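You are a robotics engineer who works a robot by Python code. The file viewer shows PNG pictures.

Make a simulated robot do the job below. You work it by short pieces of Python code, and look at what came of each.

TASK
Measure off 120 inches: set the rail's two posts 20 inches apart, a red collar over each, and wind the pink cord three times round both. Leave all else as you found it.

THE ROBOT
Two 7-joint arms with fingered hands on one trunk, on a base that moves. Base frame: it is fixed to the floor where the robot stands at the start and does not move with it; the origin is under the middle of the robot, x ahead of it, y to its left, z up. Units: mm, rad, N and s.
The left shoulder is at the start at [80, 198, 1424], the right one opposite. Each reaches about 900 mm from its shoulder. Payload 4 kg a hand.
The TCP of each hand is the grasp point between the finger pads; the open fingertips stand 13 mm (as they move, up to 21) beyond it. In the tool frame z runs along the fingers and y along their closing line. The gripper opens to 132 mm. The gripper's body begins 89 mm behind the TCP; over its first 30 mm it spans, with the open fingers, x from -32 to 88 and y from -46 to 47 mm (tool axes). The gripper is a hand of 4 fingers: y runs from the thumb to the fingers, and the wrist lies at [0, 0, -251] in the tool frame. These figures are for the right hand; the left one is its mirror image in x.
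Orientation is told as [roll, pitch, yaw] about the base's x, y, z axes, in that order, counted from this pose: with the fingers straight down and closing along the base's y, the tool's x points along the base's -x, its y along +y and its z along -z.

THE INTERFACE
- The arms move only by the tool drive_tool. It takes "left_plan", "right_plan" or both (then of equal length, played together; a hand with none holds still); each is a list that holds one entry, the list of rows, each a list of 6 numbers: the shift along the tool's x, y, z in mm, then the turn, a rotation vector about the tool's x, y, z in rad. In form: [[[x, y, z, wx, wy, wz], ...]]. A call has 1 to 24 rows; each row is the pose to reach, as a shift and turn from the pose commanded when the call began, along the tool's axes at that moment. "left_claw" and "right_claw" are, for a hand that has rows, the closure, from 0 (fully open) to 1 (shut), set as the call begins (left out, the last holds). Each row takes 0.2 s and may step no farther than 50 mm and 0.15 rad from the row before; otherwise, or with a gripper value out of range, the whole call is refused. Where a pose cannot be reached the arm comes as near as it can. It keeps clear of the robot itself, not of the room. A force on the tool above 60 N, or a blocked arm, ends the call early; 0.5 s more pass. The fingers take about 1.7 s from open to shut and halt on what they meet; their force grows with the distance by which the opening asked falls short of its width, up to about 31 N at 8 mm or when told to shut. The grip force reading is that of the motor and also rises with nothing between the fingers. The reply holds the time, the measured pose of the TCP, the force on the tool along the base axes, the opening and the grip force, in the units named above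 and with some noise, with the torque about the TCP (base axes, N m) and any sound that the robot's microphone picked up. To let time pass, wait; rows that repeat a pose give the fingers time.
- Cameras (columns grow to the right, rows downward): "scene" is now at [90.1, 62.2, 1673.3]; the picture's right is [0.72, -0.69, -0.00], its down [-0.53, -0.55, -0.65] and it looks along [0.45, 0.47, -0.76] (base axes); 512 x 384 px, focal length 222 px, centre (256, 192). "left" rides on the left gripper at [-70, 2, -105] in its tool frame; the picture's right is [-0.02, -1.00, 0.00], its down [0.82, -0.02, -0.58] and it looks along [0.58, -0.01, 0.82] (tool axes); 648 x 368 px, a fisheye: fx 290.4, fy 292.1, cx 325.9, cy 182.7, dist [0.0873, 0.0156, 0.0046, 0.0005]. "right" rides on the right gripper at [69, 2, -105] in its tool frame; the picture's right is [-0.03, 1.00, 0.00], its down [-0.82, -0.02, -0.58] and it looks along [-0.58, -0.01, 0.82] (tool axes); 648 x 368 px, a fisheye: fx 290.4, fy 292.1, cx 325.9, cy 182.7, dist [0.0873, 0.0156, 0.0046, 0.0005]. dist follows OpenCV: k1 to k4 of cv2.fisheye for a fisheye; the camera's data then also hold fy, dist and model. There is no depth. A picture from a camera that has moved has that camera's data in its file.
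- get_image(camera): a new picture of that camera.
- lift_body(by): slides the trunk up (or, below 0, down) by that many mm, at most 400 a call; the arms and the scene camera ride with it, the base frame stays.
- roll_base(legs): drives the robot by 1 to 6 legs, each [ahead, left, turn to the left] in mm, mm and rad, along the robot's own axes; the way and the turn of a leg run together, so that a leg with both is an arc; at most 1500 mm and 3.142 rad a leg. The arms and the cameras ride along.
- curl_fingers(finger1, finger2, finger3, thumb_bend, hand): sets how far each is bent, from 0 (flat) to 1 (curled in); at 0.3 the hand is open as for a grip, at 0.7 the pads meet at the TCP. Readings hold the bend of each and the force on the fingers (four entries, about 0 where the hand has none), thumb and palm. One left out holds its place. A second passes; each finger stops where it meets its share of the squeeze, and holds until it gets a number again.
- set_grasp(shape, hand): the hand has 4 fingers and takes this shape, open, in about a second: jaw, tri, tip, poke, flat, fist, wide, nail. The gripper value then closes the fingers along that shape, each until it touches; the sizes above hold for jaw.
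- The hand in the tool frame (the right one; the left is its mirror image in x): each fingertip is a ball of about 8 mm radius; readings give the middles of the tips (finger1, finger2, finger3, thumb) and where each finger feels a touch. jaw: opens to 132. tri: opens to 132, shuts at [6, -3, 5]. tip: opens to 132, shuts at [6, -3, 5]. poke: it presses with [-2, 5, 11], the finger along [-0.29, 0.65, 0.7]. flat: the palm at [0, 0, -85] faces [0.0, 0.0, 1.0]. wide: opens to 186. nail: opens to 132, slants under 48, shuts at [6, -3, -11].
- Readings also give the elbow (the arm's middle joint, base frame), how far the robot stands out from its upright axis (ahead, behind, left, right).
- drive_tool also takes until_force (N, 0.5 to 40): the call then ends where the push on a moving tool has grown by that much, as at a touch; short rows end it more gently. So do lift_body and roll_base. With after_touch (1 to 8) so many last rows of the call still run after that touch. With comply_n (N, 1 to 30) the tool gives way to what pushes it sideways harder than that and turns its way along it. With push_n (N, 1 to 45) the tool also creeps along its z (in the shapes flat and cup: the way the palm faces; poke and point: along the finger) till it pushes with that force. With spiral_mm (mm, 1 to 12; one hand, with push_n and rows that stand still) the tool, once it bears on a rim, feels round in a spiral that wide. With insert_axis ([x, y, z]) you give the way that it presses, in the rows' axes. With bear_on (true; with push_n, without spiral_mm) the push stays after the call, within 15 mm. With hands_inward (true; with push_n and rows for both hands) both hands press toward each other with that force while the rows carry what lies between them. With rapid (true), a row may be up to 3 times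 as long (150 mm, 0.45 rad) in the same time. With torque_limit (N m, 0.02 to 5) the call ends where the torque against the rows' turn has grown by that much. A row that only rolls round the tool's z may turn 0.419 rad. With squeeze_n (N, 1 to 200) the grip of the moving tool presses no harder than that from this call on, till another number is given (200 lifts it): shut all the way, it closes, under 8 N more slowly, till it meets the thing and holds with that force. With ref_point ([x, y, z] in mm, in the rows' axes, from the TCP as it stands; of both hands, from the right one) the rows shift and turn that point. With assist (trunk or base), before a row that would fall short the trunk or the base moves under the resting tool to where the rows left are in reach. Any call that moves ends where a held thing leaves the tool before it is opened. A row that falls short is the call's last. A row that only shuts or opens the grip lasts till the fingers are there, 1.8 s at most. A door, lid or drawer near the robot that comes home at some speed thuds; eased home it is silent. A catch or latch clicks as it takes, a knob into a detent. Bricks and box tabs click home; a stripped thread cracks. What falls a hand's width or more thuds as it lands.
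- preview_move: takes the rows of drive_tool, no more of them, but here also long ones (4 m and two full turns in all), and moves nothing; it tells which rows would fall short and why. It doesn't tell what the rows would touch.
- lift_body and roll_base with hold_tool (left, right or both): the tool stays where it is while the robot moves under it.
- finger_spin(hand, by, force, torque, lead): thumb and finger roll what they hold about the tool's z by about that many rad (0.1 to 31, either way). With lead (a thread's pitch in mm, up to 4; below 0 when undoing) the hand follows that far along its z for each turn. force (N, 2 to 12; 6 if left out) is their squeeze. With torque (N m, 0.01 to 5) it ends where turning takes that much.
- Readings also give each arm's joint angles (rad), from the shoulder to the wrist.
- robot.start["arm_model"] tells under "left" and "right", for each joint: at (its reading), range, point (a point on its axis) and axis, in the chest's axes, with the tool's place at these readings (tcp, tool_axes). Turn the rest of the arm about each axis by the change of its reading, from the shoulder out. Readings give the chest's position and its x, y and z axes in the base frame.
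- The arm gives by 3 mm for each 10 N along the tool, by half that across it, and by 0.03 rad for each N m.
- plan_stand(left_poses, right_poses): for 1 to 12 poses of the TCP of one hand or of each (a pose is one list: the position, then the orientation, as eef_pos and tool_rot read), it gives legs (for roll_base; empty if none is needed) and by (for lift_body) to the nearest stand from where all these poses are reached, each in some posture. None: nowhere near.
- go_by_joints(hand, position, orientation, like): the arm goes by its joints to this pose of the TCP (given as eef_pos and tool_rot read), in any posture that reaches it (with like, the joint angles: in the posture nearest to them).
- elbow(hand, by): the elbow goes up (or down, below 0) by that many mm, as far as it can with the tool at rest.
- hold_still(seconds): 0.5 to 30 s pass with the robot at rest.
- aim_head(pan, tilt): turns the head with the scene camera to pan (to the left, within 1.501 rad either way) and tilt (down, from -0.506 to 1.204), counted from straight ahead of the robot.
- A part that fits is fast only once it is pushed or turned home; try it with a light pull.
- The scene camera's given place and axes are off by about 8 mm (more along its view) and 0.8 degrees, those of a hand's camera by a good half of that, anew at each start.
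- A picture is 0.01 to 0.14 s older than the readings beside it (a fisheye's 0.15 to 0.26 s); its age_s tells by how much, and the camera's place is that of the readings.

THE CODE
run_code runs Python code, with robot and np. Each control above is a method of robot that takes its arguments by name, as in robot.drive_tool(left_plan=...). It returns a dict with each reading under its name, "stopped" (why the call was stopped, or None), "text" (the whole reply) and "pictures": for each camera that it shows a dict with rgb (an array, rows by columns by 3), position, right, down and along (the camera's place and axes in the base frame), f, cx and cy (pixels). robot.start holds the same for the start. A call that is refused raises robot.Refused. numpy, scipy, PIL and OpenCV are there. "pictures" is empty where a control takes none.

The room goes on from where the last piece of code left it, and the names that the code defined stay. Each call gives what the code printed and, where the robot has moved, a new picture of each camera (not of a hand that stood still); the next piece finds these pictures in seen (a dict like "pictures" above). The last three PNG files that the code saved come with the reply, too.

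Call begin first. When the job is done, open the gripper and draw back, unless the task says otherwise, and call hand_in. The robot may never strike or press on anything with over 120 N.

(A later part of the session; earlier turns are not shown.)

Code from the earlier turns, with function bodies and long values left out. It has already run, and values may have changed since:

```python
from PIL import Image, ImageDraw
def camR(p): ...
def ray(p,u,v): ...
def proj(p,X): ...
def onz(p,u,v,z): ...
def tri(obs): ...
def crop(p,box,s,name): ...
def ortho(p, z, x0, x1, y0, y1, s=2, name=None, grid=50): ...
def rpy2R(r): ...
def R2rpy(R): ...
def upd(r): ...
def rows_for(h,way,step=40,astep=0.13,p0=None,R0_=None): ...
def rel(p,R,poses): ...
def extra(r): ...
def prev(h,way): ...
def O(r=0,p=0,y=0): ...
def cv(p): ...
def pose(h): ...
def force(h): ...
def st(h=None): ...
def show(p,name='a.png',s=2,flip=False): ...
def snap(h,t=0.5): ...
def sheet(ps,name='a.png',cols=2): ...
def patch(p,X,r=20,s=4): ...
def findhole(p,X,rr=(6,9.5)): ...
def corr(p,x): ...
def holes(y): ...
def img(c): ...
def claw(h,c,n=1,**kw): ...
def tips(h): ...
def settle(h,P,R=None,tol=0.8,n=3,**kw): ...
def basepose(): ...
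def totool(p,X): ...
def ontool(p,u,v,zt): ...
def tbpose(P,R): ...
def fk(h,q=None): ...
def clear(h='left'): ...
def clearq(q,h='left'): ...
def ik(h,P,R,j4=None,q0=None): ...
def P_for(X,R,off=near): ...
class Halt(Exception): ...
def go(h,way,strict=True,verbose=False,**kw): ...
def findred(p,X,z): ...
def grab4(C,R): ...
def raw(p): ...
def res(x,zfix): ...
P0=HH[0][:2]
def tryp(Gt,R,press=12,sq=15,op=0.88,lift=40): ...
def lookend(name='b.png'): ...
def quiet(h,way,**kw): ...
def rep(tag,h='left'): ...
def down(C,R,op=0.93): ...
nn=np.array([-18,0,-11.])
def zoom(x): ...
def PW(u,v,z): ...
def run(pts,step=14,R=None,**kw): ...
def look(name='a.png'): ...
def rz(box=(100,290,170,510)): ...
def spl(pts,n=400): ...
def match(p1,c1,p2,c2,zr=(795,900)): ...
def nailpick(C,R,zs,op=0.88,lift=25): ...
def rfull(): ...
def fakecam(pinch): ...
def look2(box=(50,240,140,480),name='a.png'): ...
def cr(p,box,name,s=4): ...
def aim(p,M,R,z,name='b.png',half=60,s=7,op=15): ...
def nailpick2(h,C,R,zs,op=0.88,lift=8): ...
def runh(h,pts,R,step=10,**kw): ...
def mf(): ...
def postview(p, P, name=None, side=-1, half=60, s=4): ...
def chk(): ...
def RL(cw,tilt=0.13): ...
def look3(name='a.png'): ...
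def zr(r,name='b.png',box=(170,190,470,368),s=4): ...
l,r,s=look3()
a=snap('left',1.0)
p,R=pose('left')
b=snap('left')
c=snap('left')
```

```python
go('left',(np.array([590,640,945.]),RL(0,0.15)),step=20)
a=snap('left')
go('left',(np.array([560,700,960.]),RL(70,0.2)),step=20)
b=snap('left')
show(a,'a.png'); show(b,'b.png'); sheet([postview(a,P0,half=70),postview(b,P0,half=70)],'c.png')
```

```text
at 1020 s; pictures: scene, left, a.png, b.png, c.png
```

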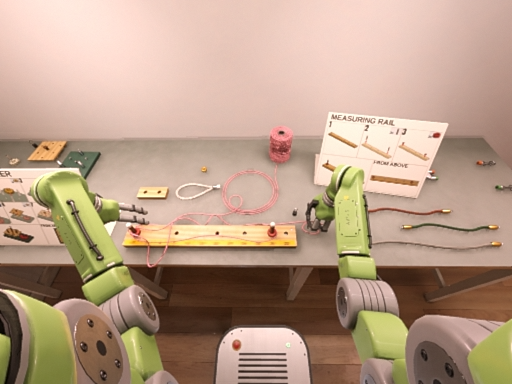

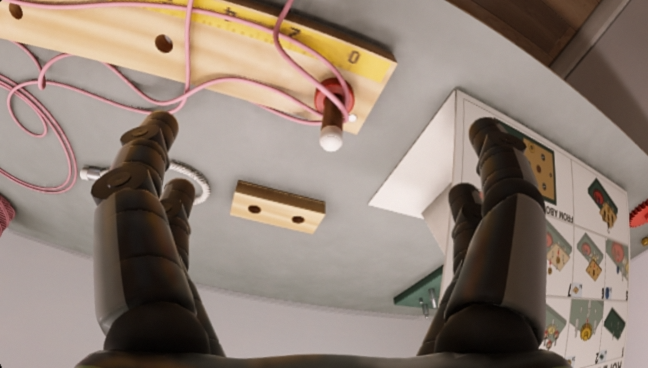

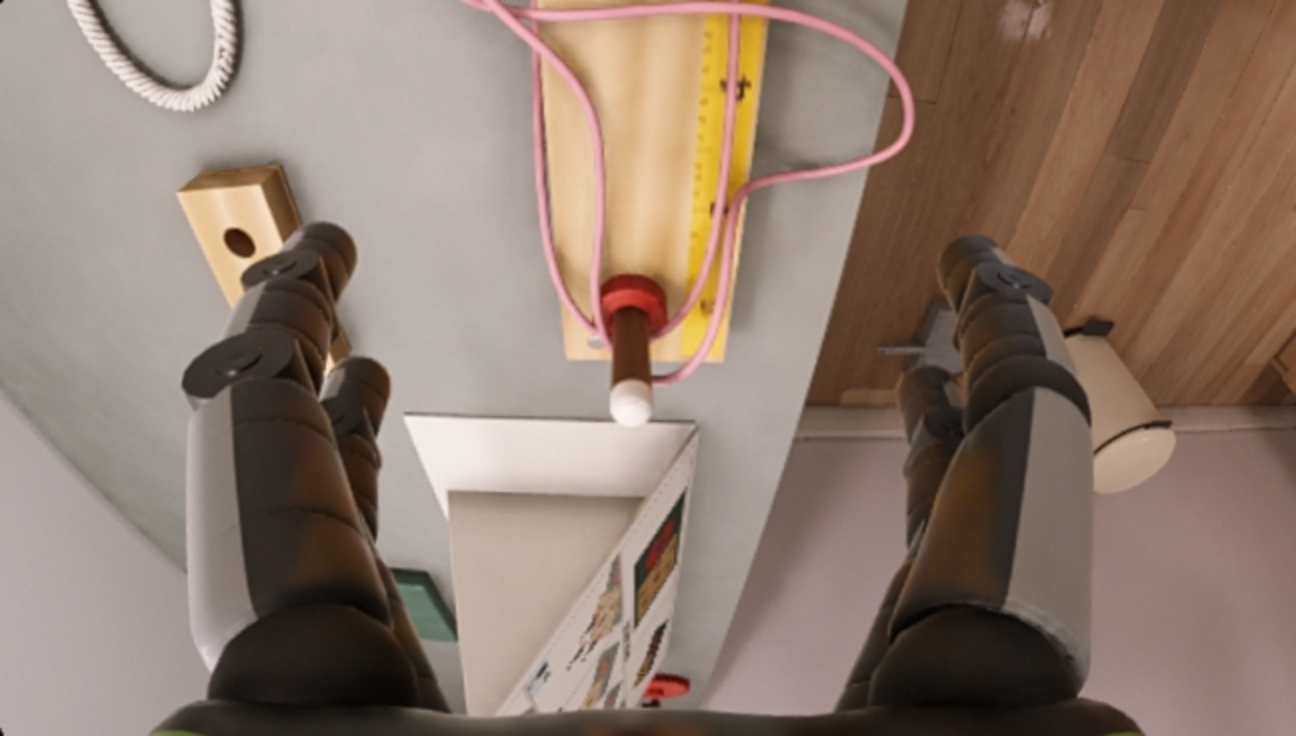

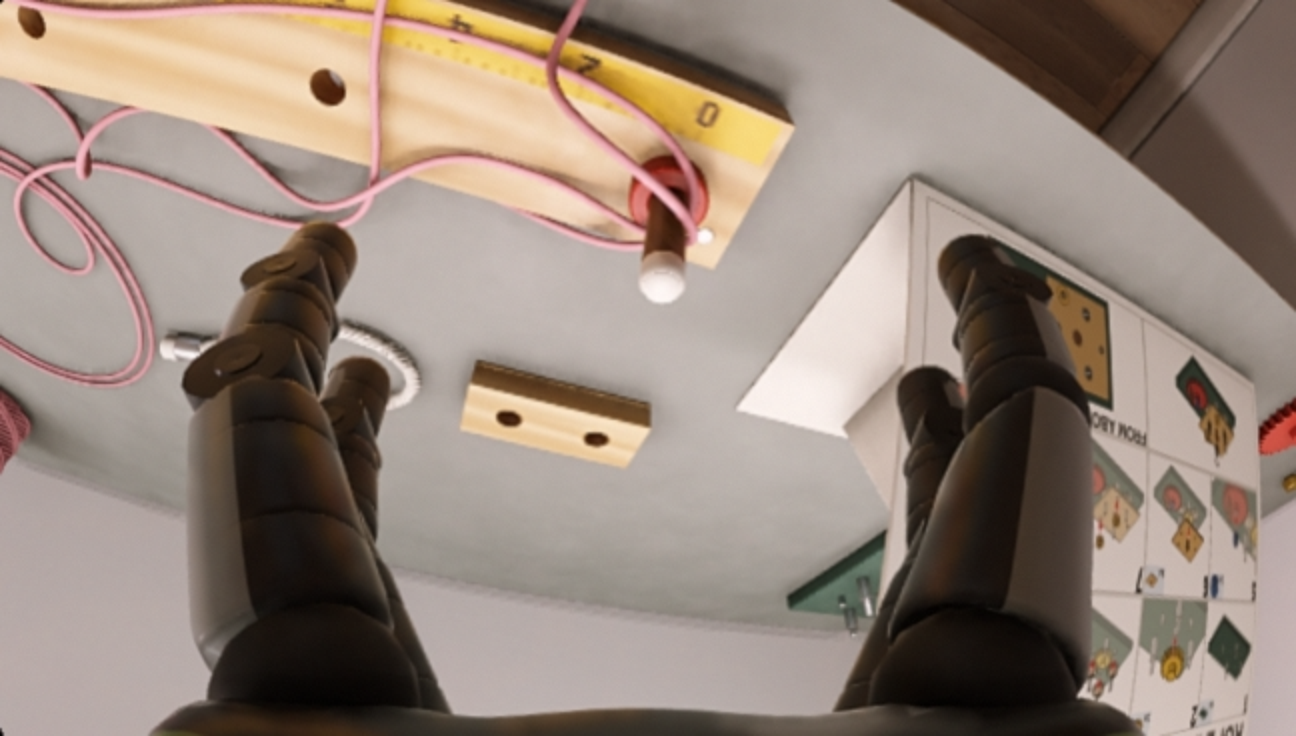

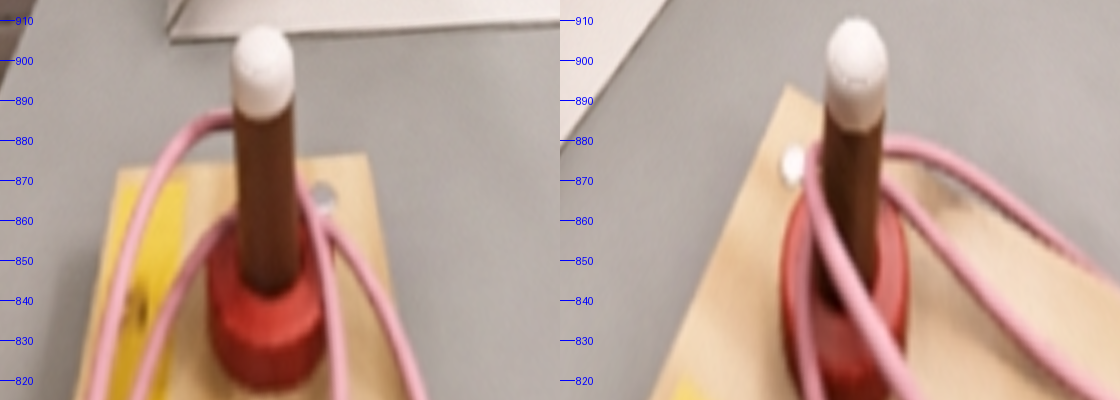

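```python
go('left',[(np.array([640,600,960.]),RL(120,0.1))],step=25,claw=0.88)
Rp=RL(180,0.15); M=np.array([691,482.])
go('left',[(P_for((M[0],M[1],910),Rp,nn),Rp)],step=20)
go('left',[(P_for((M[0],M[1],855),Rp,nn),Rp)],step=8,until_force=3)
print(tips('left').round(1))
a=snap('left'); aim(a,M,Rp,804.5)
```

```text
left T pos [640.7 598.9 956.2] rot [0.001 0.096 2.617] F [-0.   0.4  0.2] w 39.0 gf 0.0 ff [0.1, 0.1, 0.0, 0.0, 0.0, 0.1]
  err 4.0 mm 0.004 rad ["left joints allow a turn about the tool's z of: [1.745, -4.712]", 'stops so far: 3']
[[672.7 482.2 854.7]
 [672.6 447.  859.5]
 [704.7 447.4 860. ]
 [704.4 482.3 854.8]]
at 1028 s; pictures: scene, left, b.png
```

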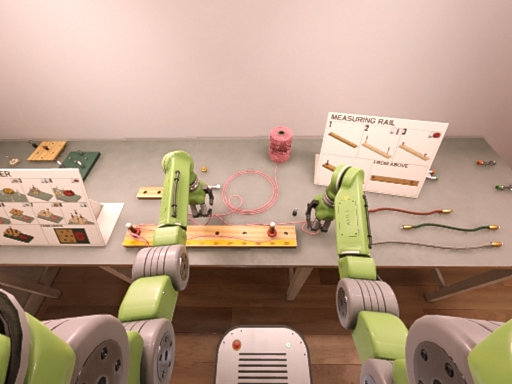

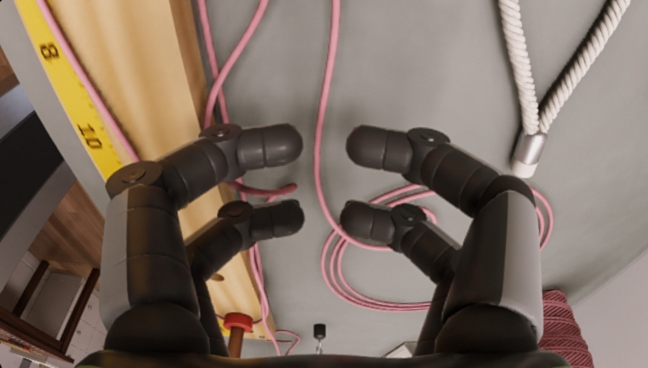

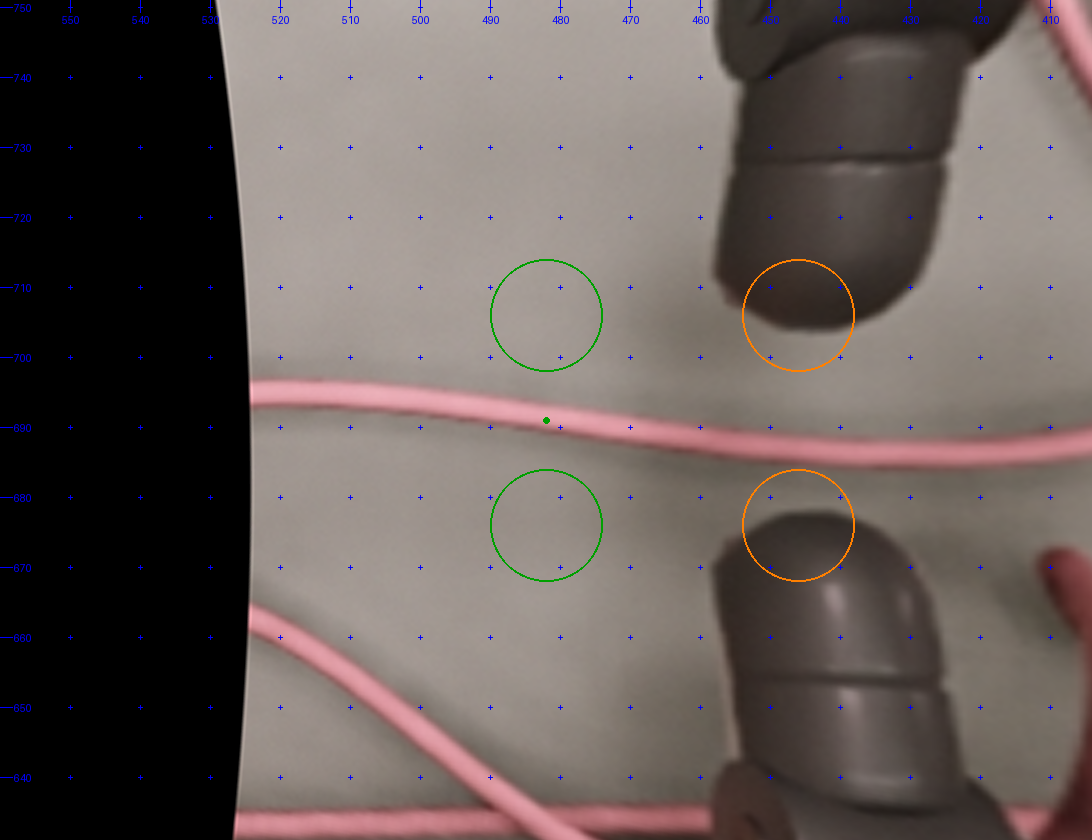

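```python
M=np.array([692,484.])
go('left',[(P_for((M[0],M[1],828),Rp,nn),Rp)],step=4,astep=0.05,until_force=2.5); rep('hover')
nailpick2('left',M,Rp,807,lift=20)
```

```text
hover tipz [826.9 826.9] y [ 15.8 -15.9] F [ 1.  -0.1 -0.5] ff [0.0, 0.0, 0.1, 0.0, 0.0, 0.0] gf 0.1 w 15.7
down tipz [809.3 809.5] y [ 15.8 -15.9] F [ 0.5  0.  -0.6] ff [0.0, 0.0, 0.0, 0.0, 0.0, 0.1] gf 0.1 w 15.7
press tipz [807.9 808.1] y [ 15.8 -15.9] F [-0.7 -0.6  3.8] ff [1.3, 0.0, 0.1, 0.0, 2.6, 0.0] gf 0.0 w 16.3
shut tipz [809.1 809.3] y [ 6.4 -6.9] F [-0.6 -0.2  4.8] ff [1.6, 0.1, 0.1, 0.0, 2.6, 0.1] gf 5.5 w 0.0
up tipz [815.2 815.4] y [ 6.4 -7.5] F [ 0.1 -0.1 -0.8] ff [0.0, 0.0, 0.0, 0.1, 0.1, 0.0] gf 11.1 w 0.0
up tipz [835.6 835.8] y [ 6.4 -7.5] F [-0.6  0.   1. ] ff [0.1, 0.0, 0.1, 0.0, 0.0, 0.0] gf 11.2 w 0.0
at 1041 s; pictures: scene, left, a.png
```

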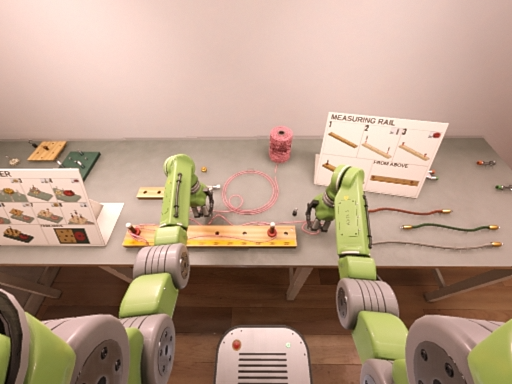

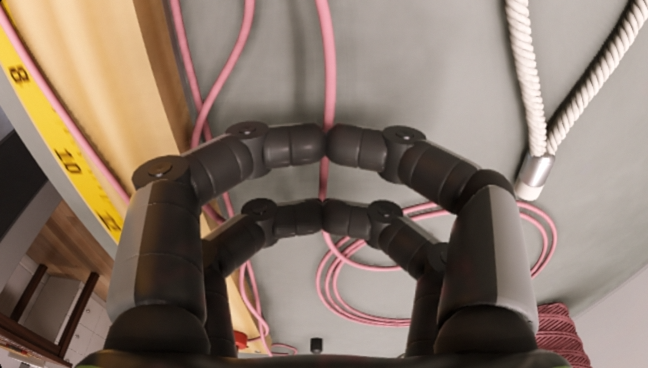

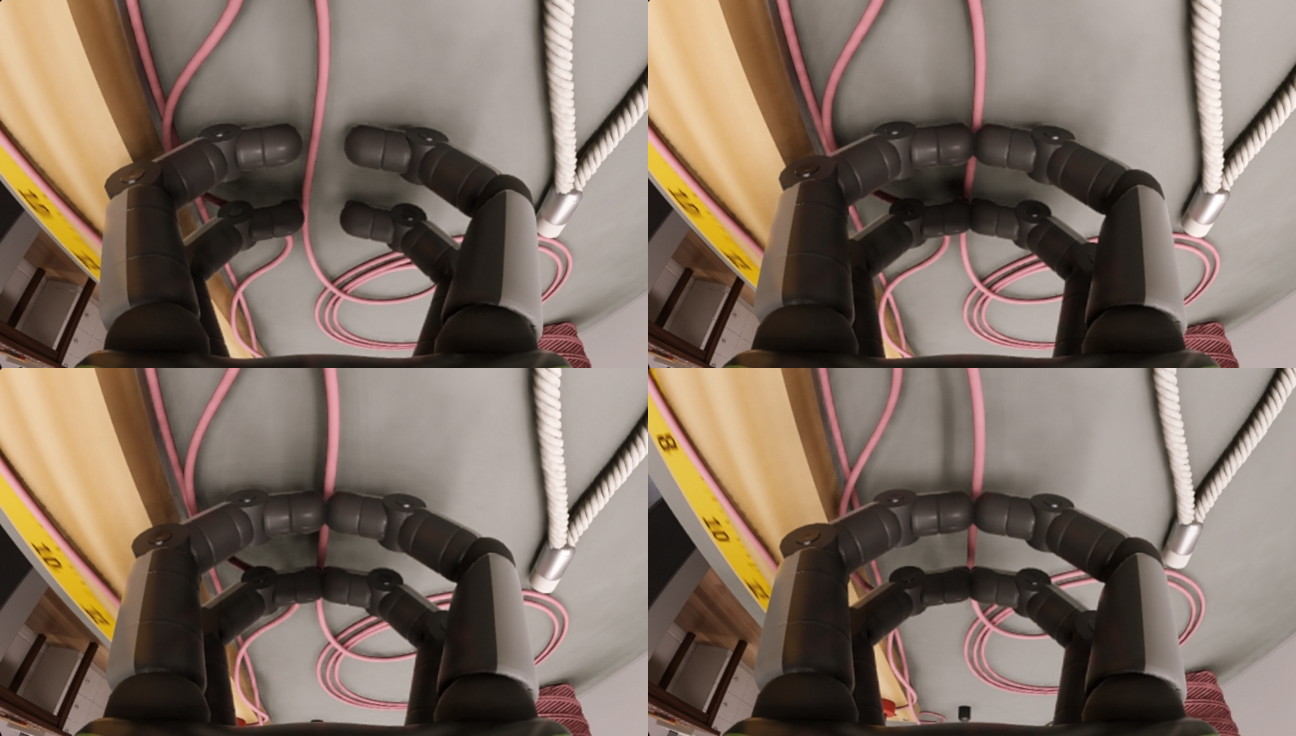

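```python
def zs(s,name='b.png'):
    Image.fromarray(s['rgb'][180:270,110:310]).resize((1400,630),Image.BICUBIC).save(name)
runh('left',[(690,440,860),(685,340,860)],Rp,step=8,until_force=1.8)
l,r,s=look3(); zs(s)
```

```text
left at [687. 340. 860.] F [-0.  -0.1 -0.5] wall 44s None []
at 1048 s; pictures: scene, left, a.png, b.png
```

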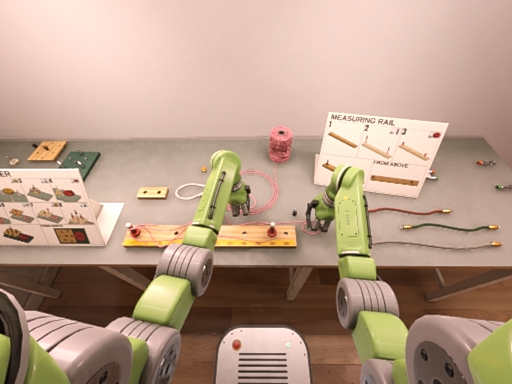

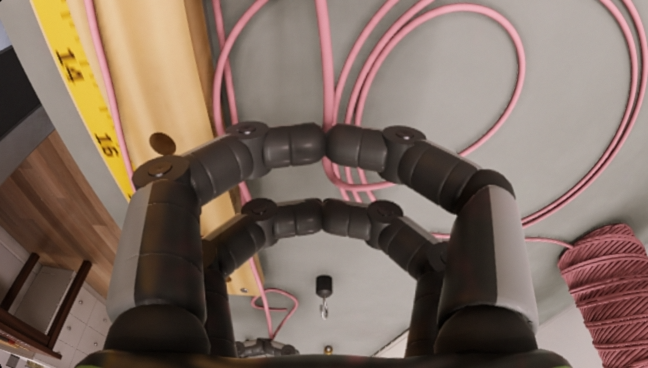

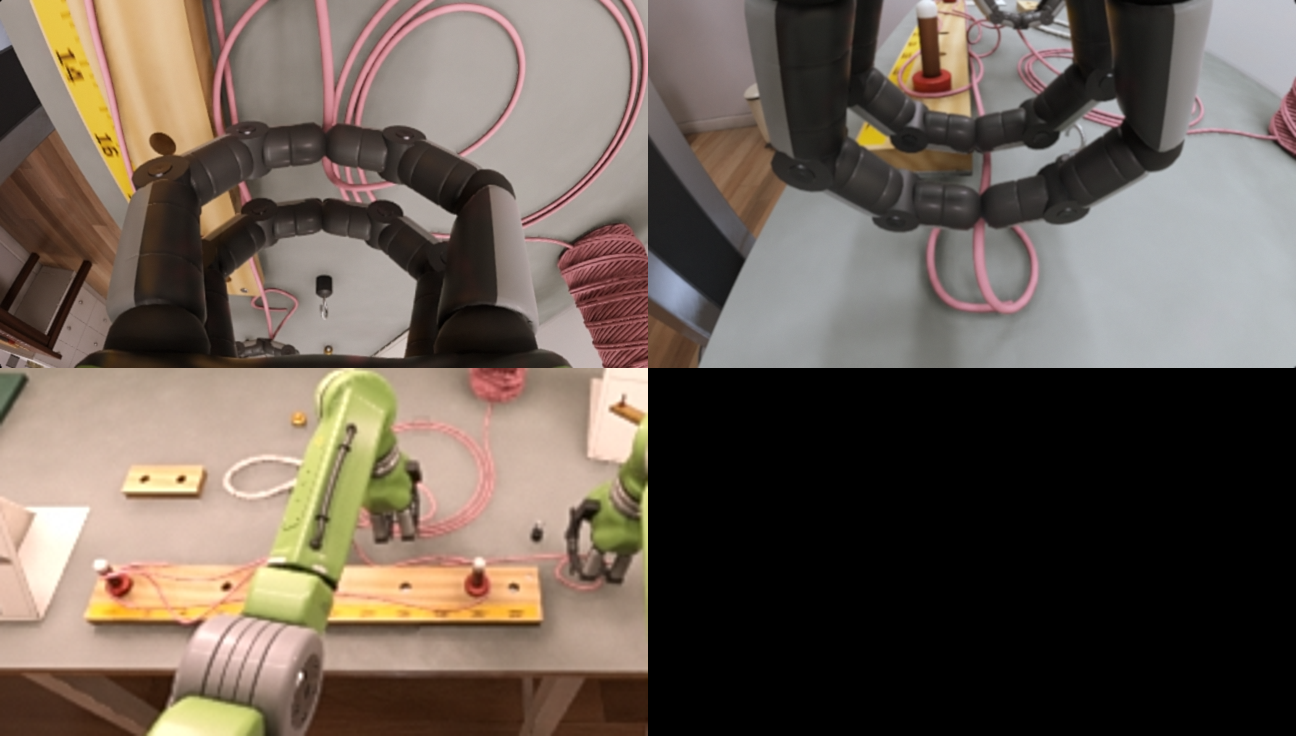

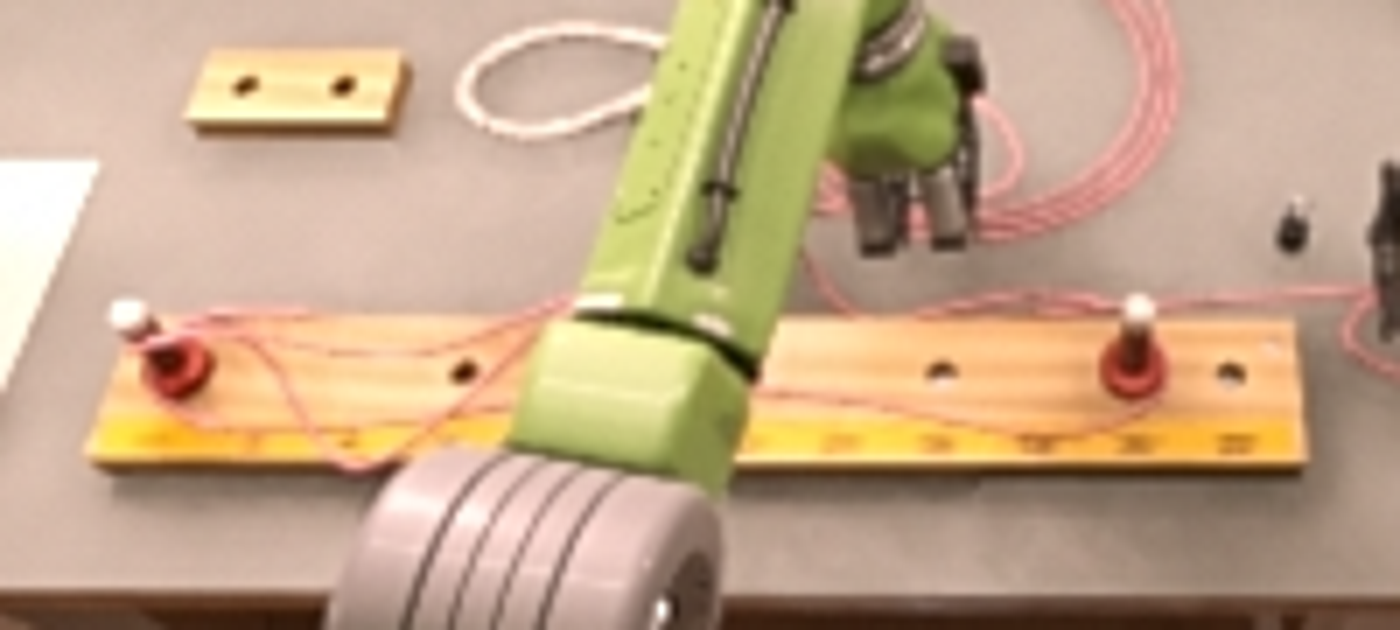

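```python
def zp0(s): return np.array(Image.fromarray(s['rgb'][212:252,120:190]).resize((648,368),Image.BICUBIC))
ims=[]
for v in (300,260):
    runh('left',[(682,v,850)],Rp,step=5,until_force=1.8)
    s=img('scene'); ims+= [zp0(s),img('left')]
sheet(ims); zs(s)
```

```text
left at [681. 300. 850.] F [ 0.  -0.4  0.4] wall 14s None []
left at [682. 258. 848.] F [-0.5  0.3  0.6] wall 13s None []
at 1053 s; pictures: scene, left, a.png, b.png
```

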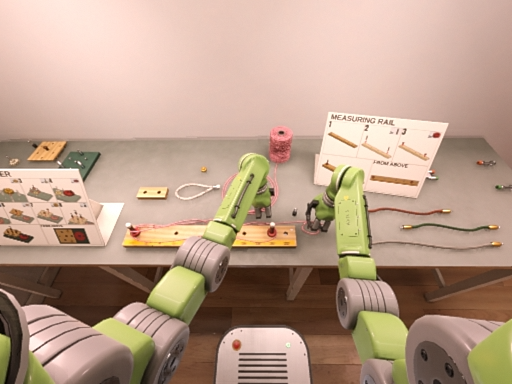

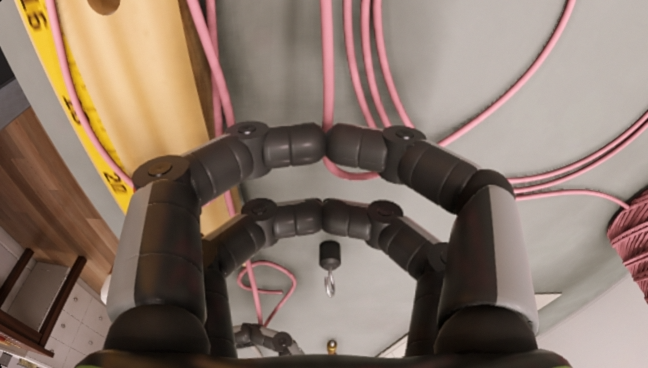

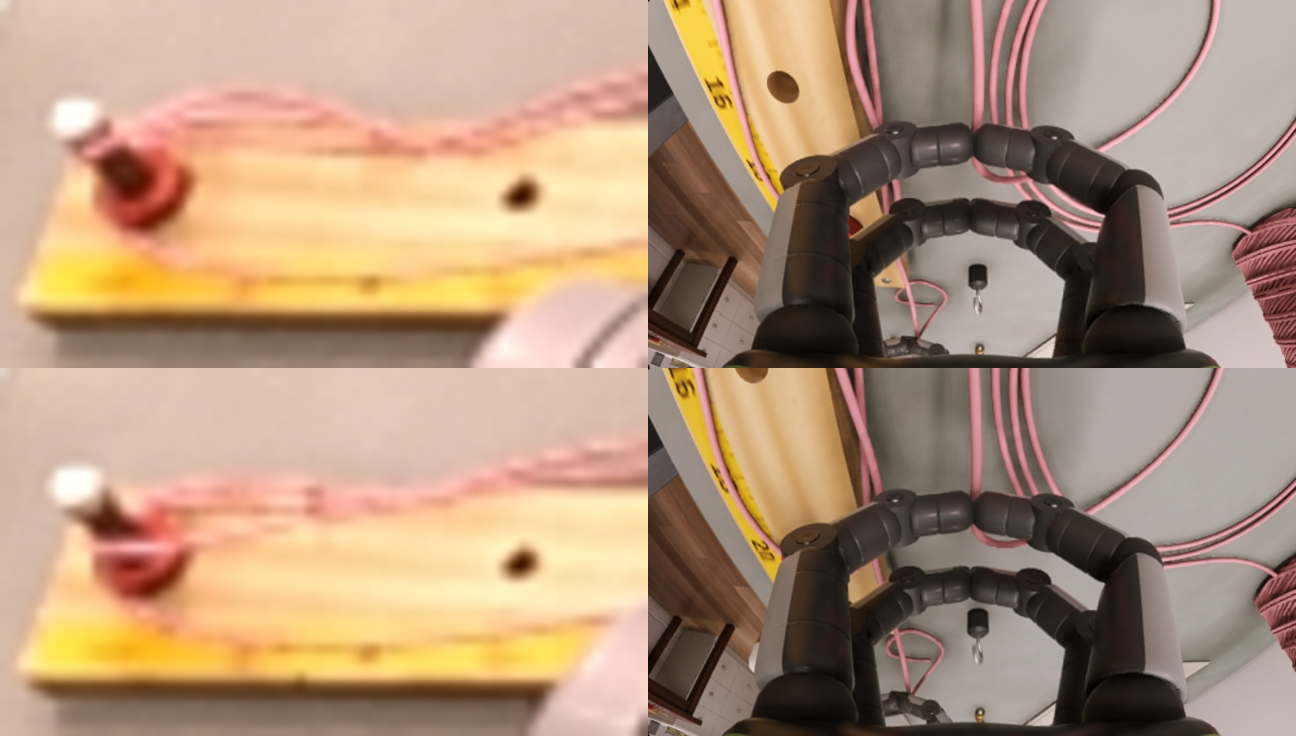

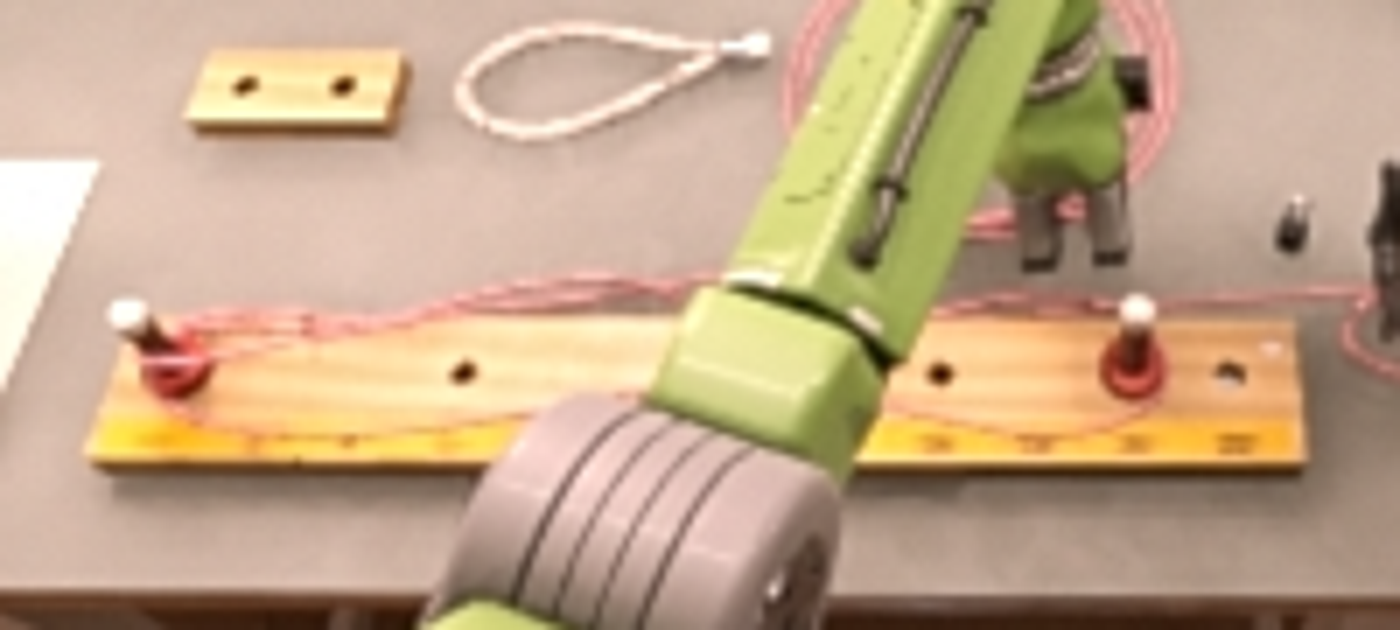

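```python
ims=[]
for x in ((680,220,855),(676,180,870)):
    runh('left',[x],Rp,step=5,until_force=1.8)
    s=img('scene'); ims+= [zp0(s),img('left')]
print(mf()); sheet(ims); zs(s); zr(img('right'),'c.png')
```

```text
left at [681. 222. 854.] F [-0.6  0.6  1.5] wall 13s None []
left at [679. 180. 871.] F [-0.7  0.9  0. ] wall 14s None []
(array([ 0.63, -0.42, -0.3 ]), array([0.45, 0.22, 0.  ]), [0.15, 0.19, 0.05], [0.11, 0.15, 0.01])
at 1059 s; pictures: scene, left, a.png, b.png, c.png
```

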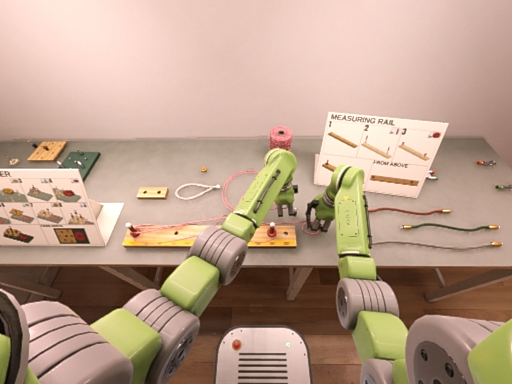

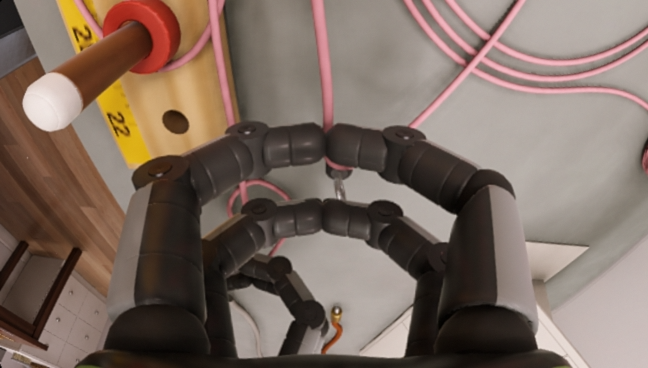

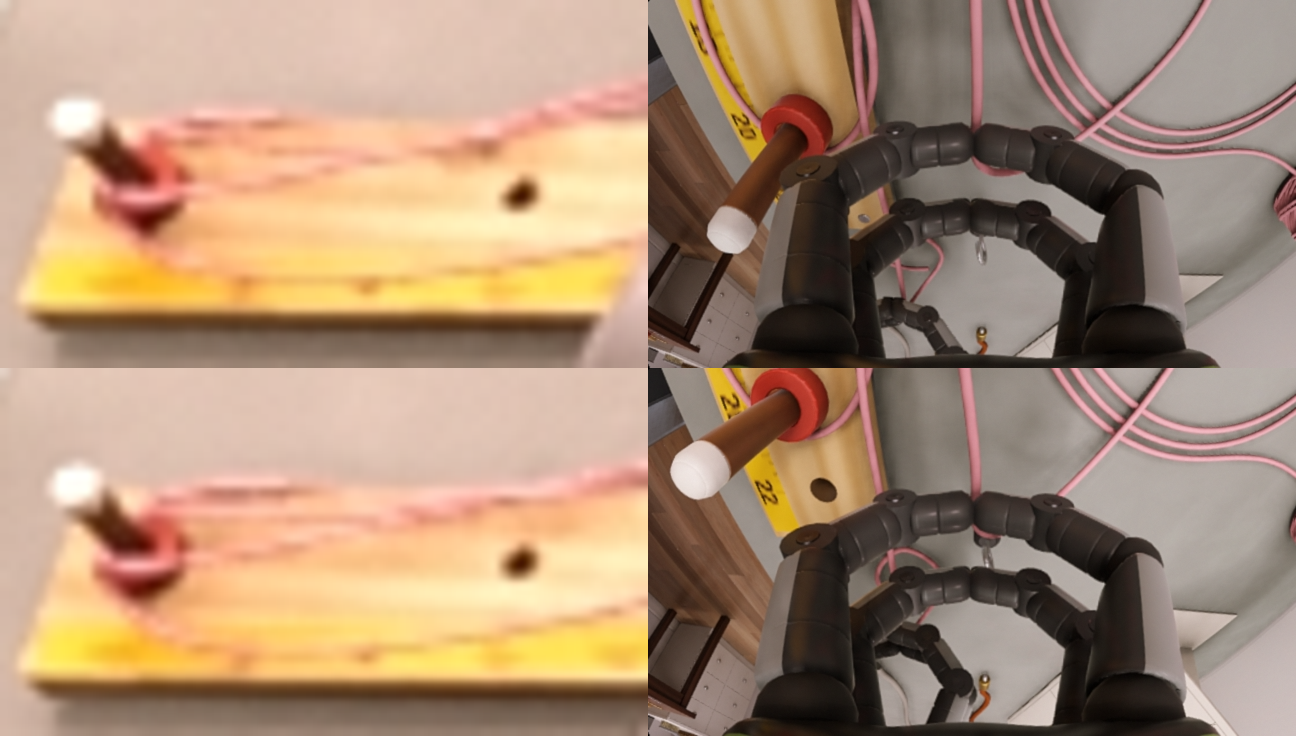

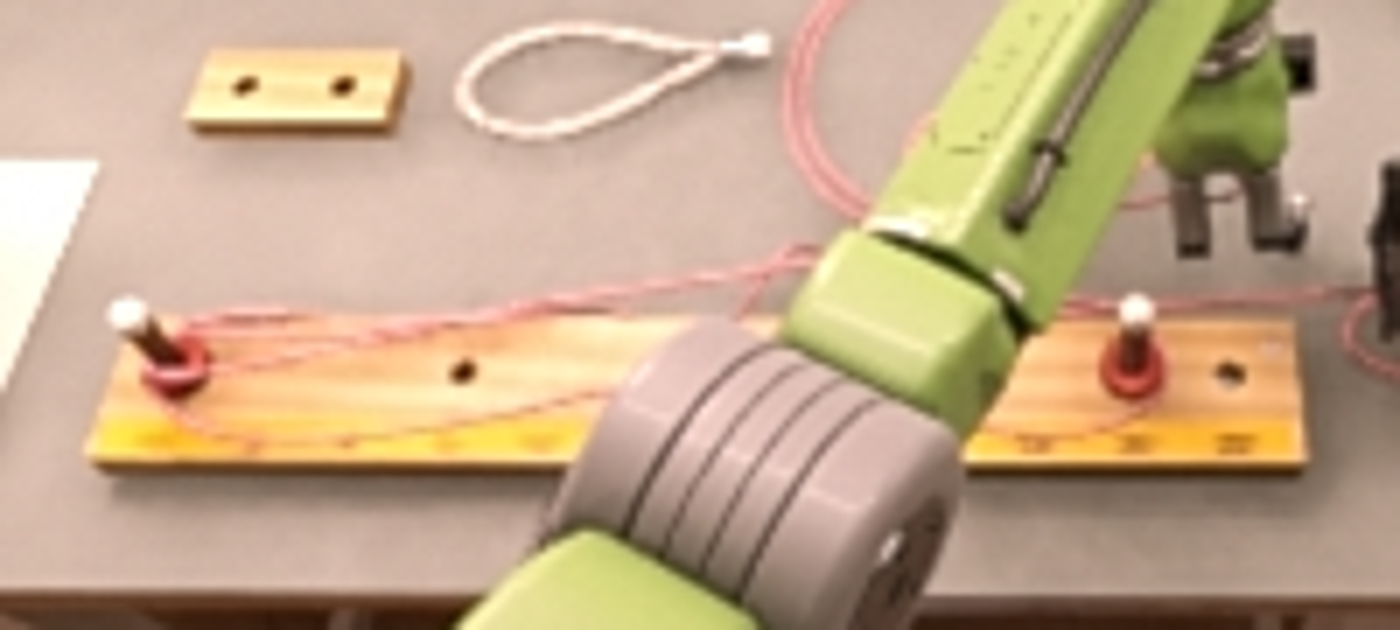

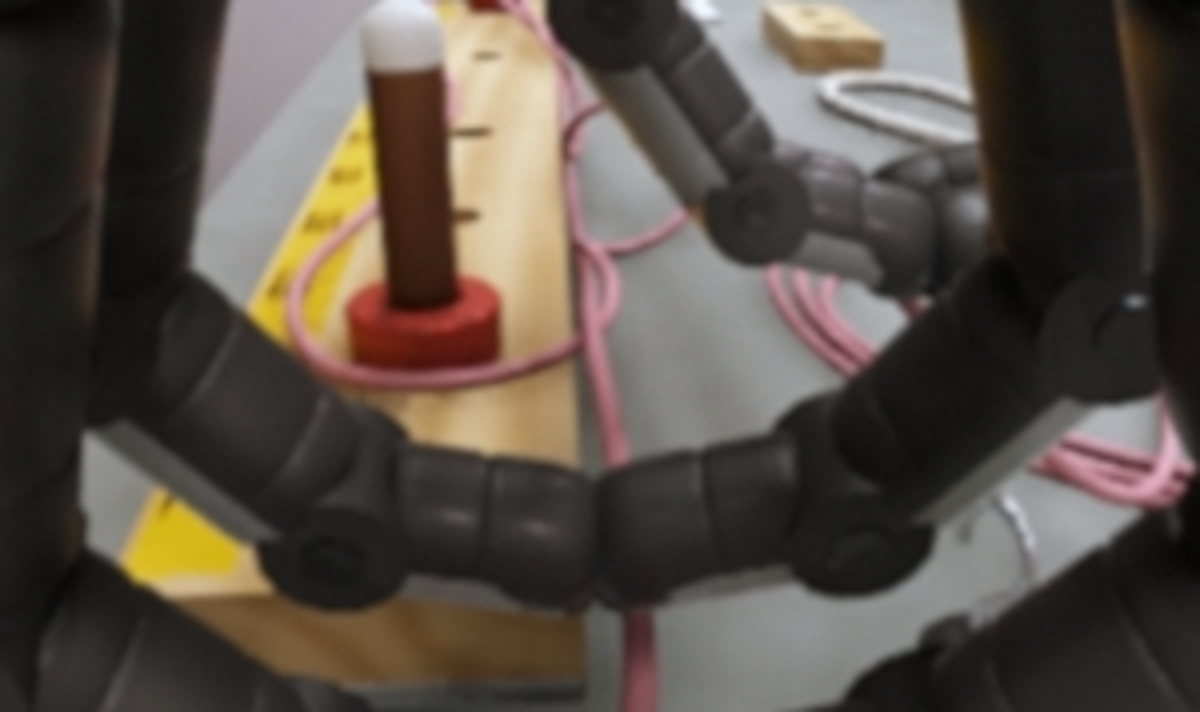

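```python
runh('left',[(668,176,923)],Rp,step=8,until_force=1.8)
a=snap('left'); ra=img('right')
runh('left',[(610,175,923),(565,175,923)],Rp,step=8,until_force=1.8)
b=snap('left'); rb=img('right'); s=img('scene')
sheet([a,ra['rgb'][::-1,::-1],b,rb['rgb'][::-1,::-1]]); zs(s)
```

```text
left at [666. 173. 923.] F [-0.5  0.4  0.2] wall 18s None []
left at [565. 177. 921.] F [-0.2  0.7 -0.6] wall 28s None []
at 1068 s; pictures: scene, left, a.png, b.png
```

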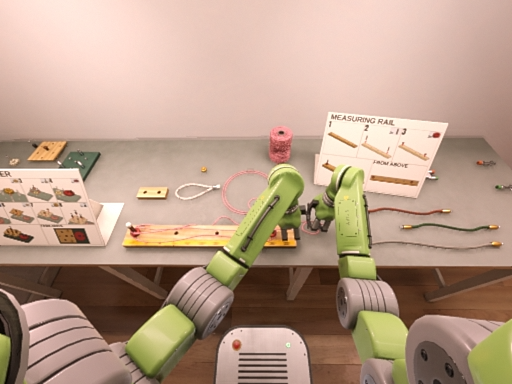

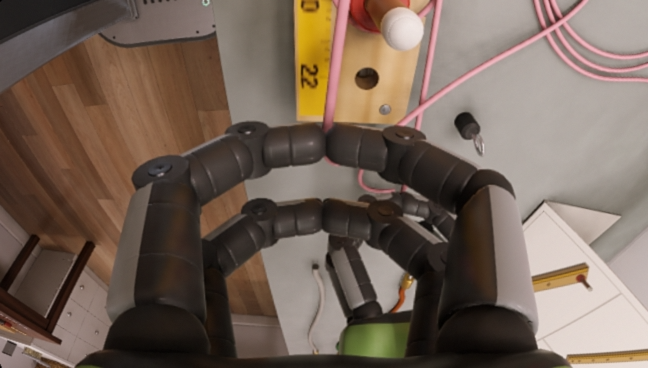

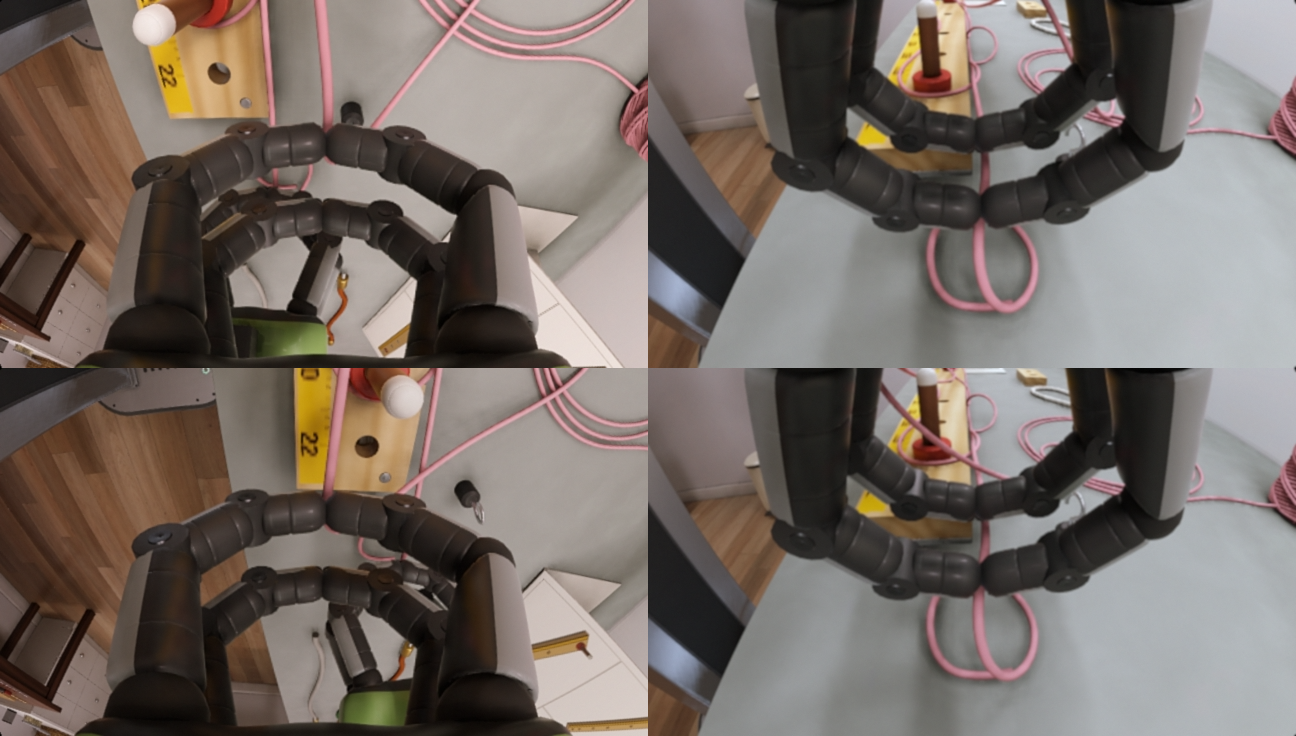

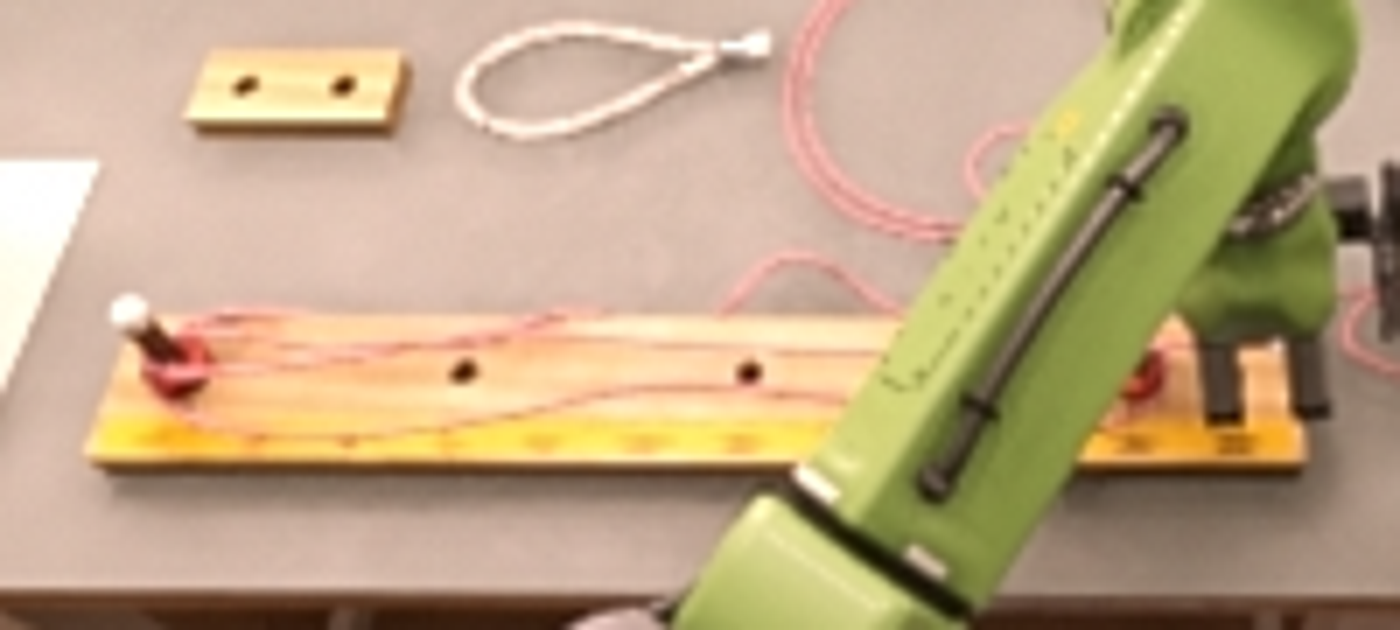

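```python
runh('left',[(562,172,856),(562,150,852)],Rp,step=6,until_force=1.8)
print(mf())
a=snap('left')
runh('left',[(590,165,850)],Rp,step=6,until_force=1.8)
claw('left',0.8,n=4)
b=snap('left',1.0)
p,R=pose('left')
go('left',(p+[0,0,75],None),step=8,until_force=3)
c=snap('left')
go('left',(np.array([680,290,1000.]),RL(180,-0.35)),step=20,claw=0.0)
d=snap('left')
sheet([a,b,c,d]); ortho(d,812,520,960,110,470,s=2.4,name='b.png',grid=50)
```

```text
left at [563. 150. 849.] F [ 0.   0.1 -0.5] wall 30s None []
(array([ 0.7 ,  0.48, -0.1 ]), array([-0.07, -0.39,  0.4 ]), [-0.18, 0.14, 0.17], [0.09, -0.35, -0.29])
left at [589. 166. 850.] F [-0.2  0.5 -0.4] wall 11s None []
at 1085 s; pictures: scene, left, a.png, b.png
```

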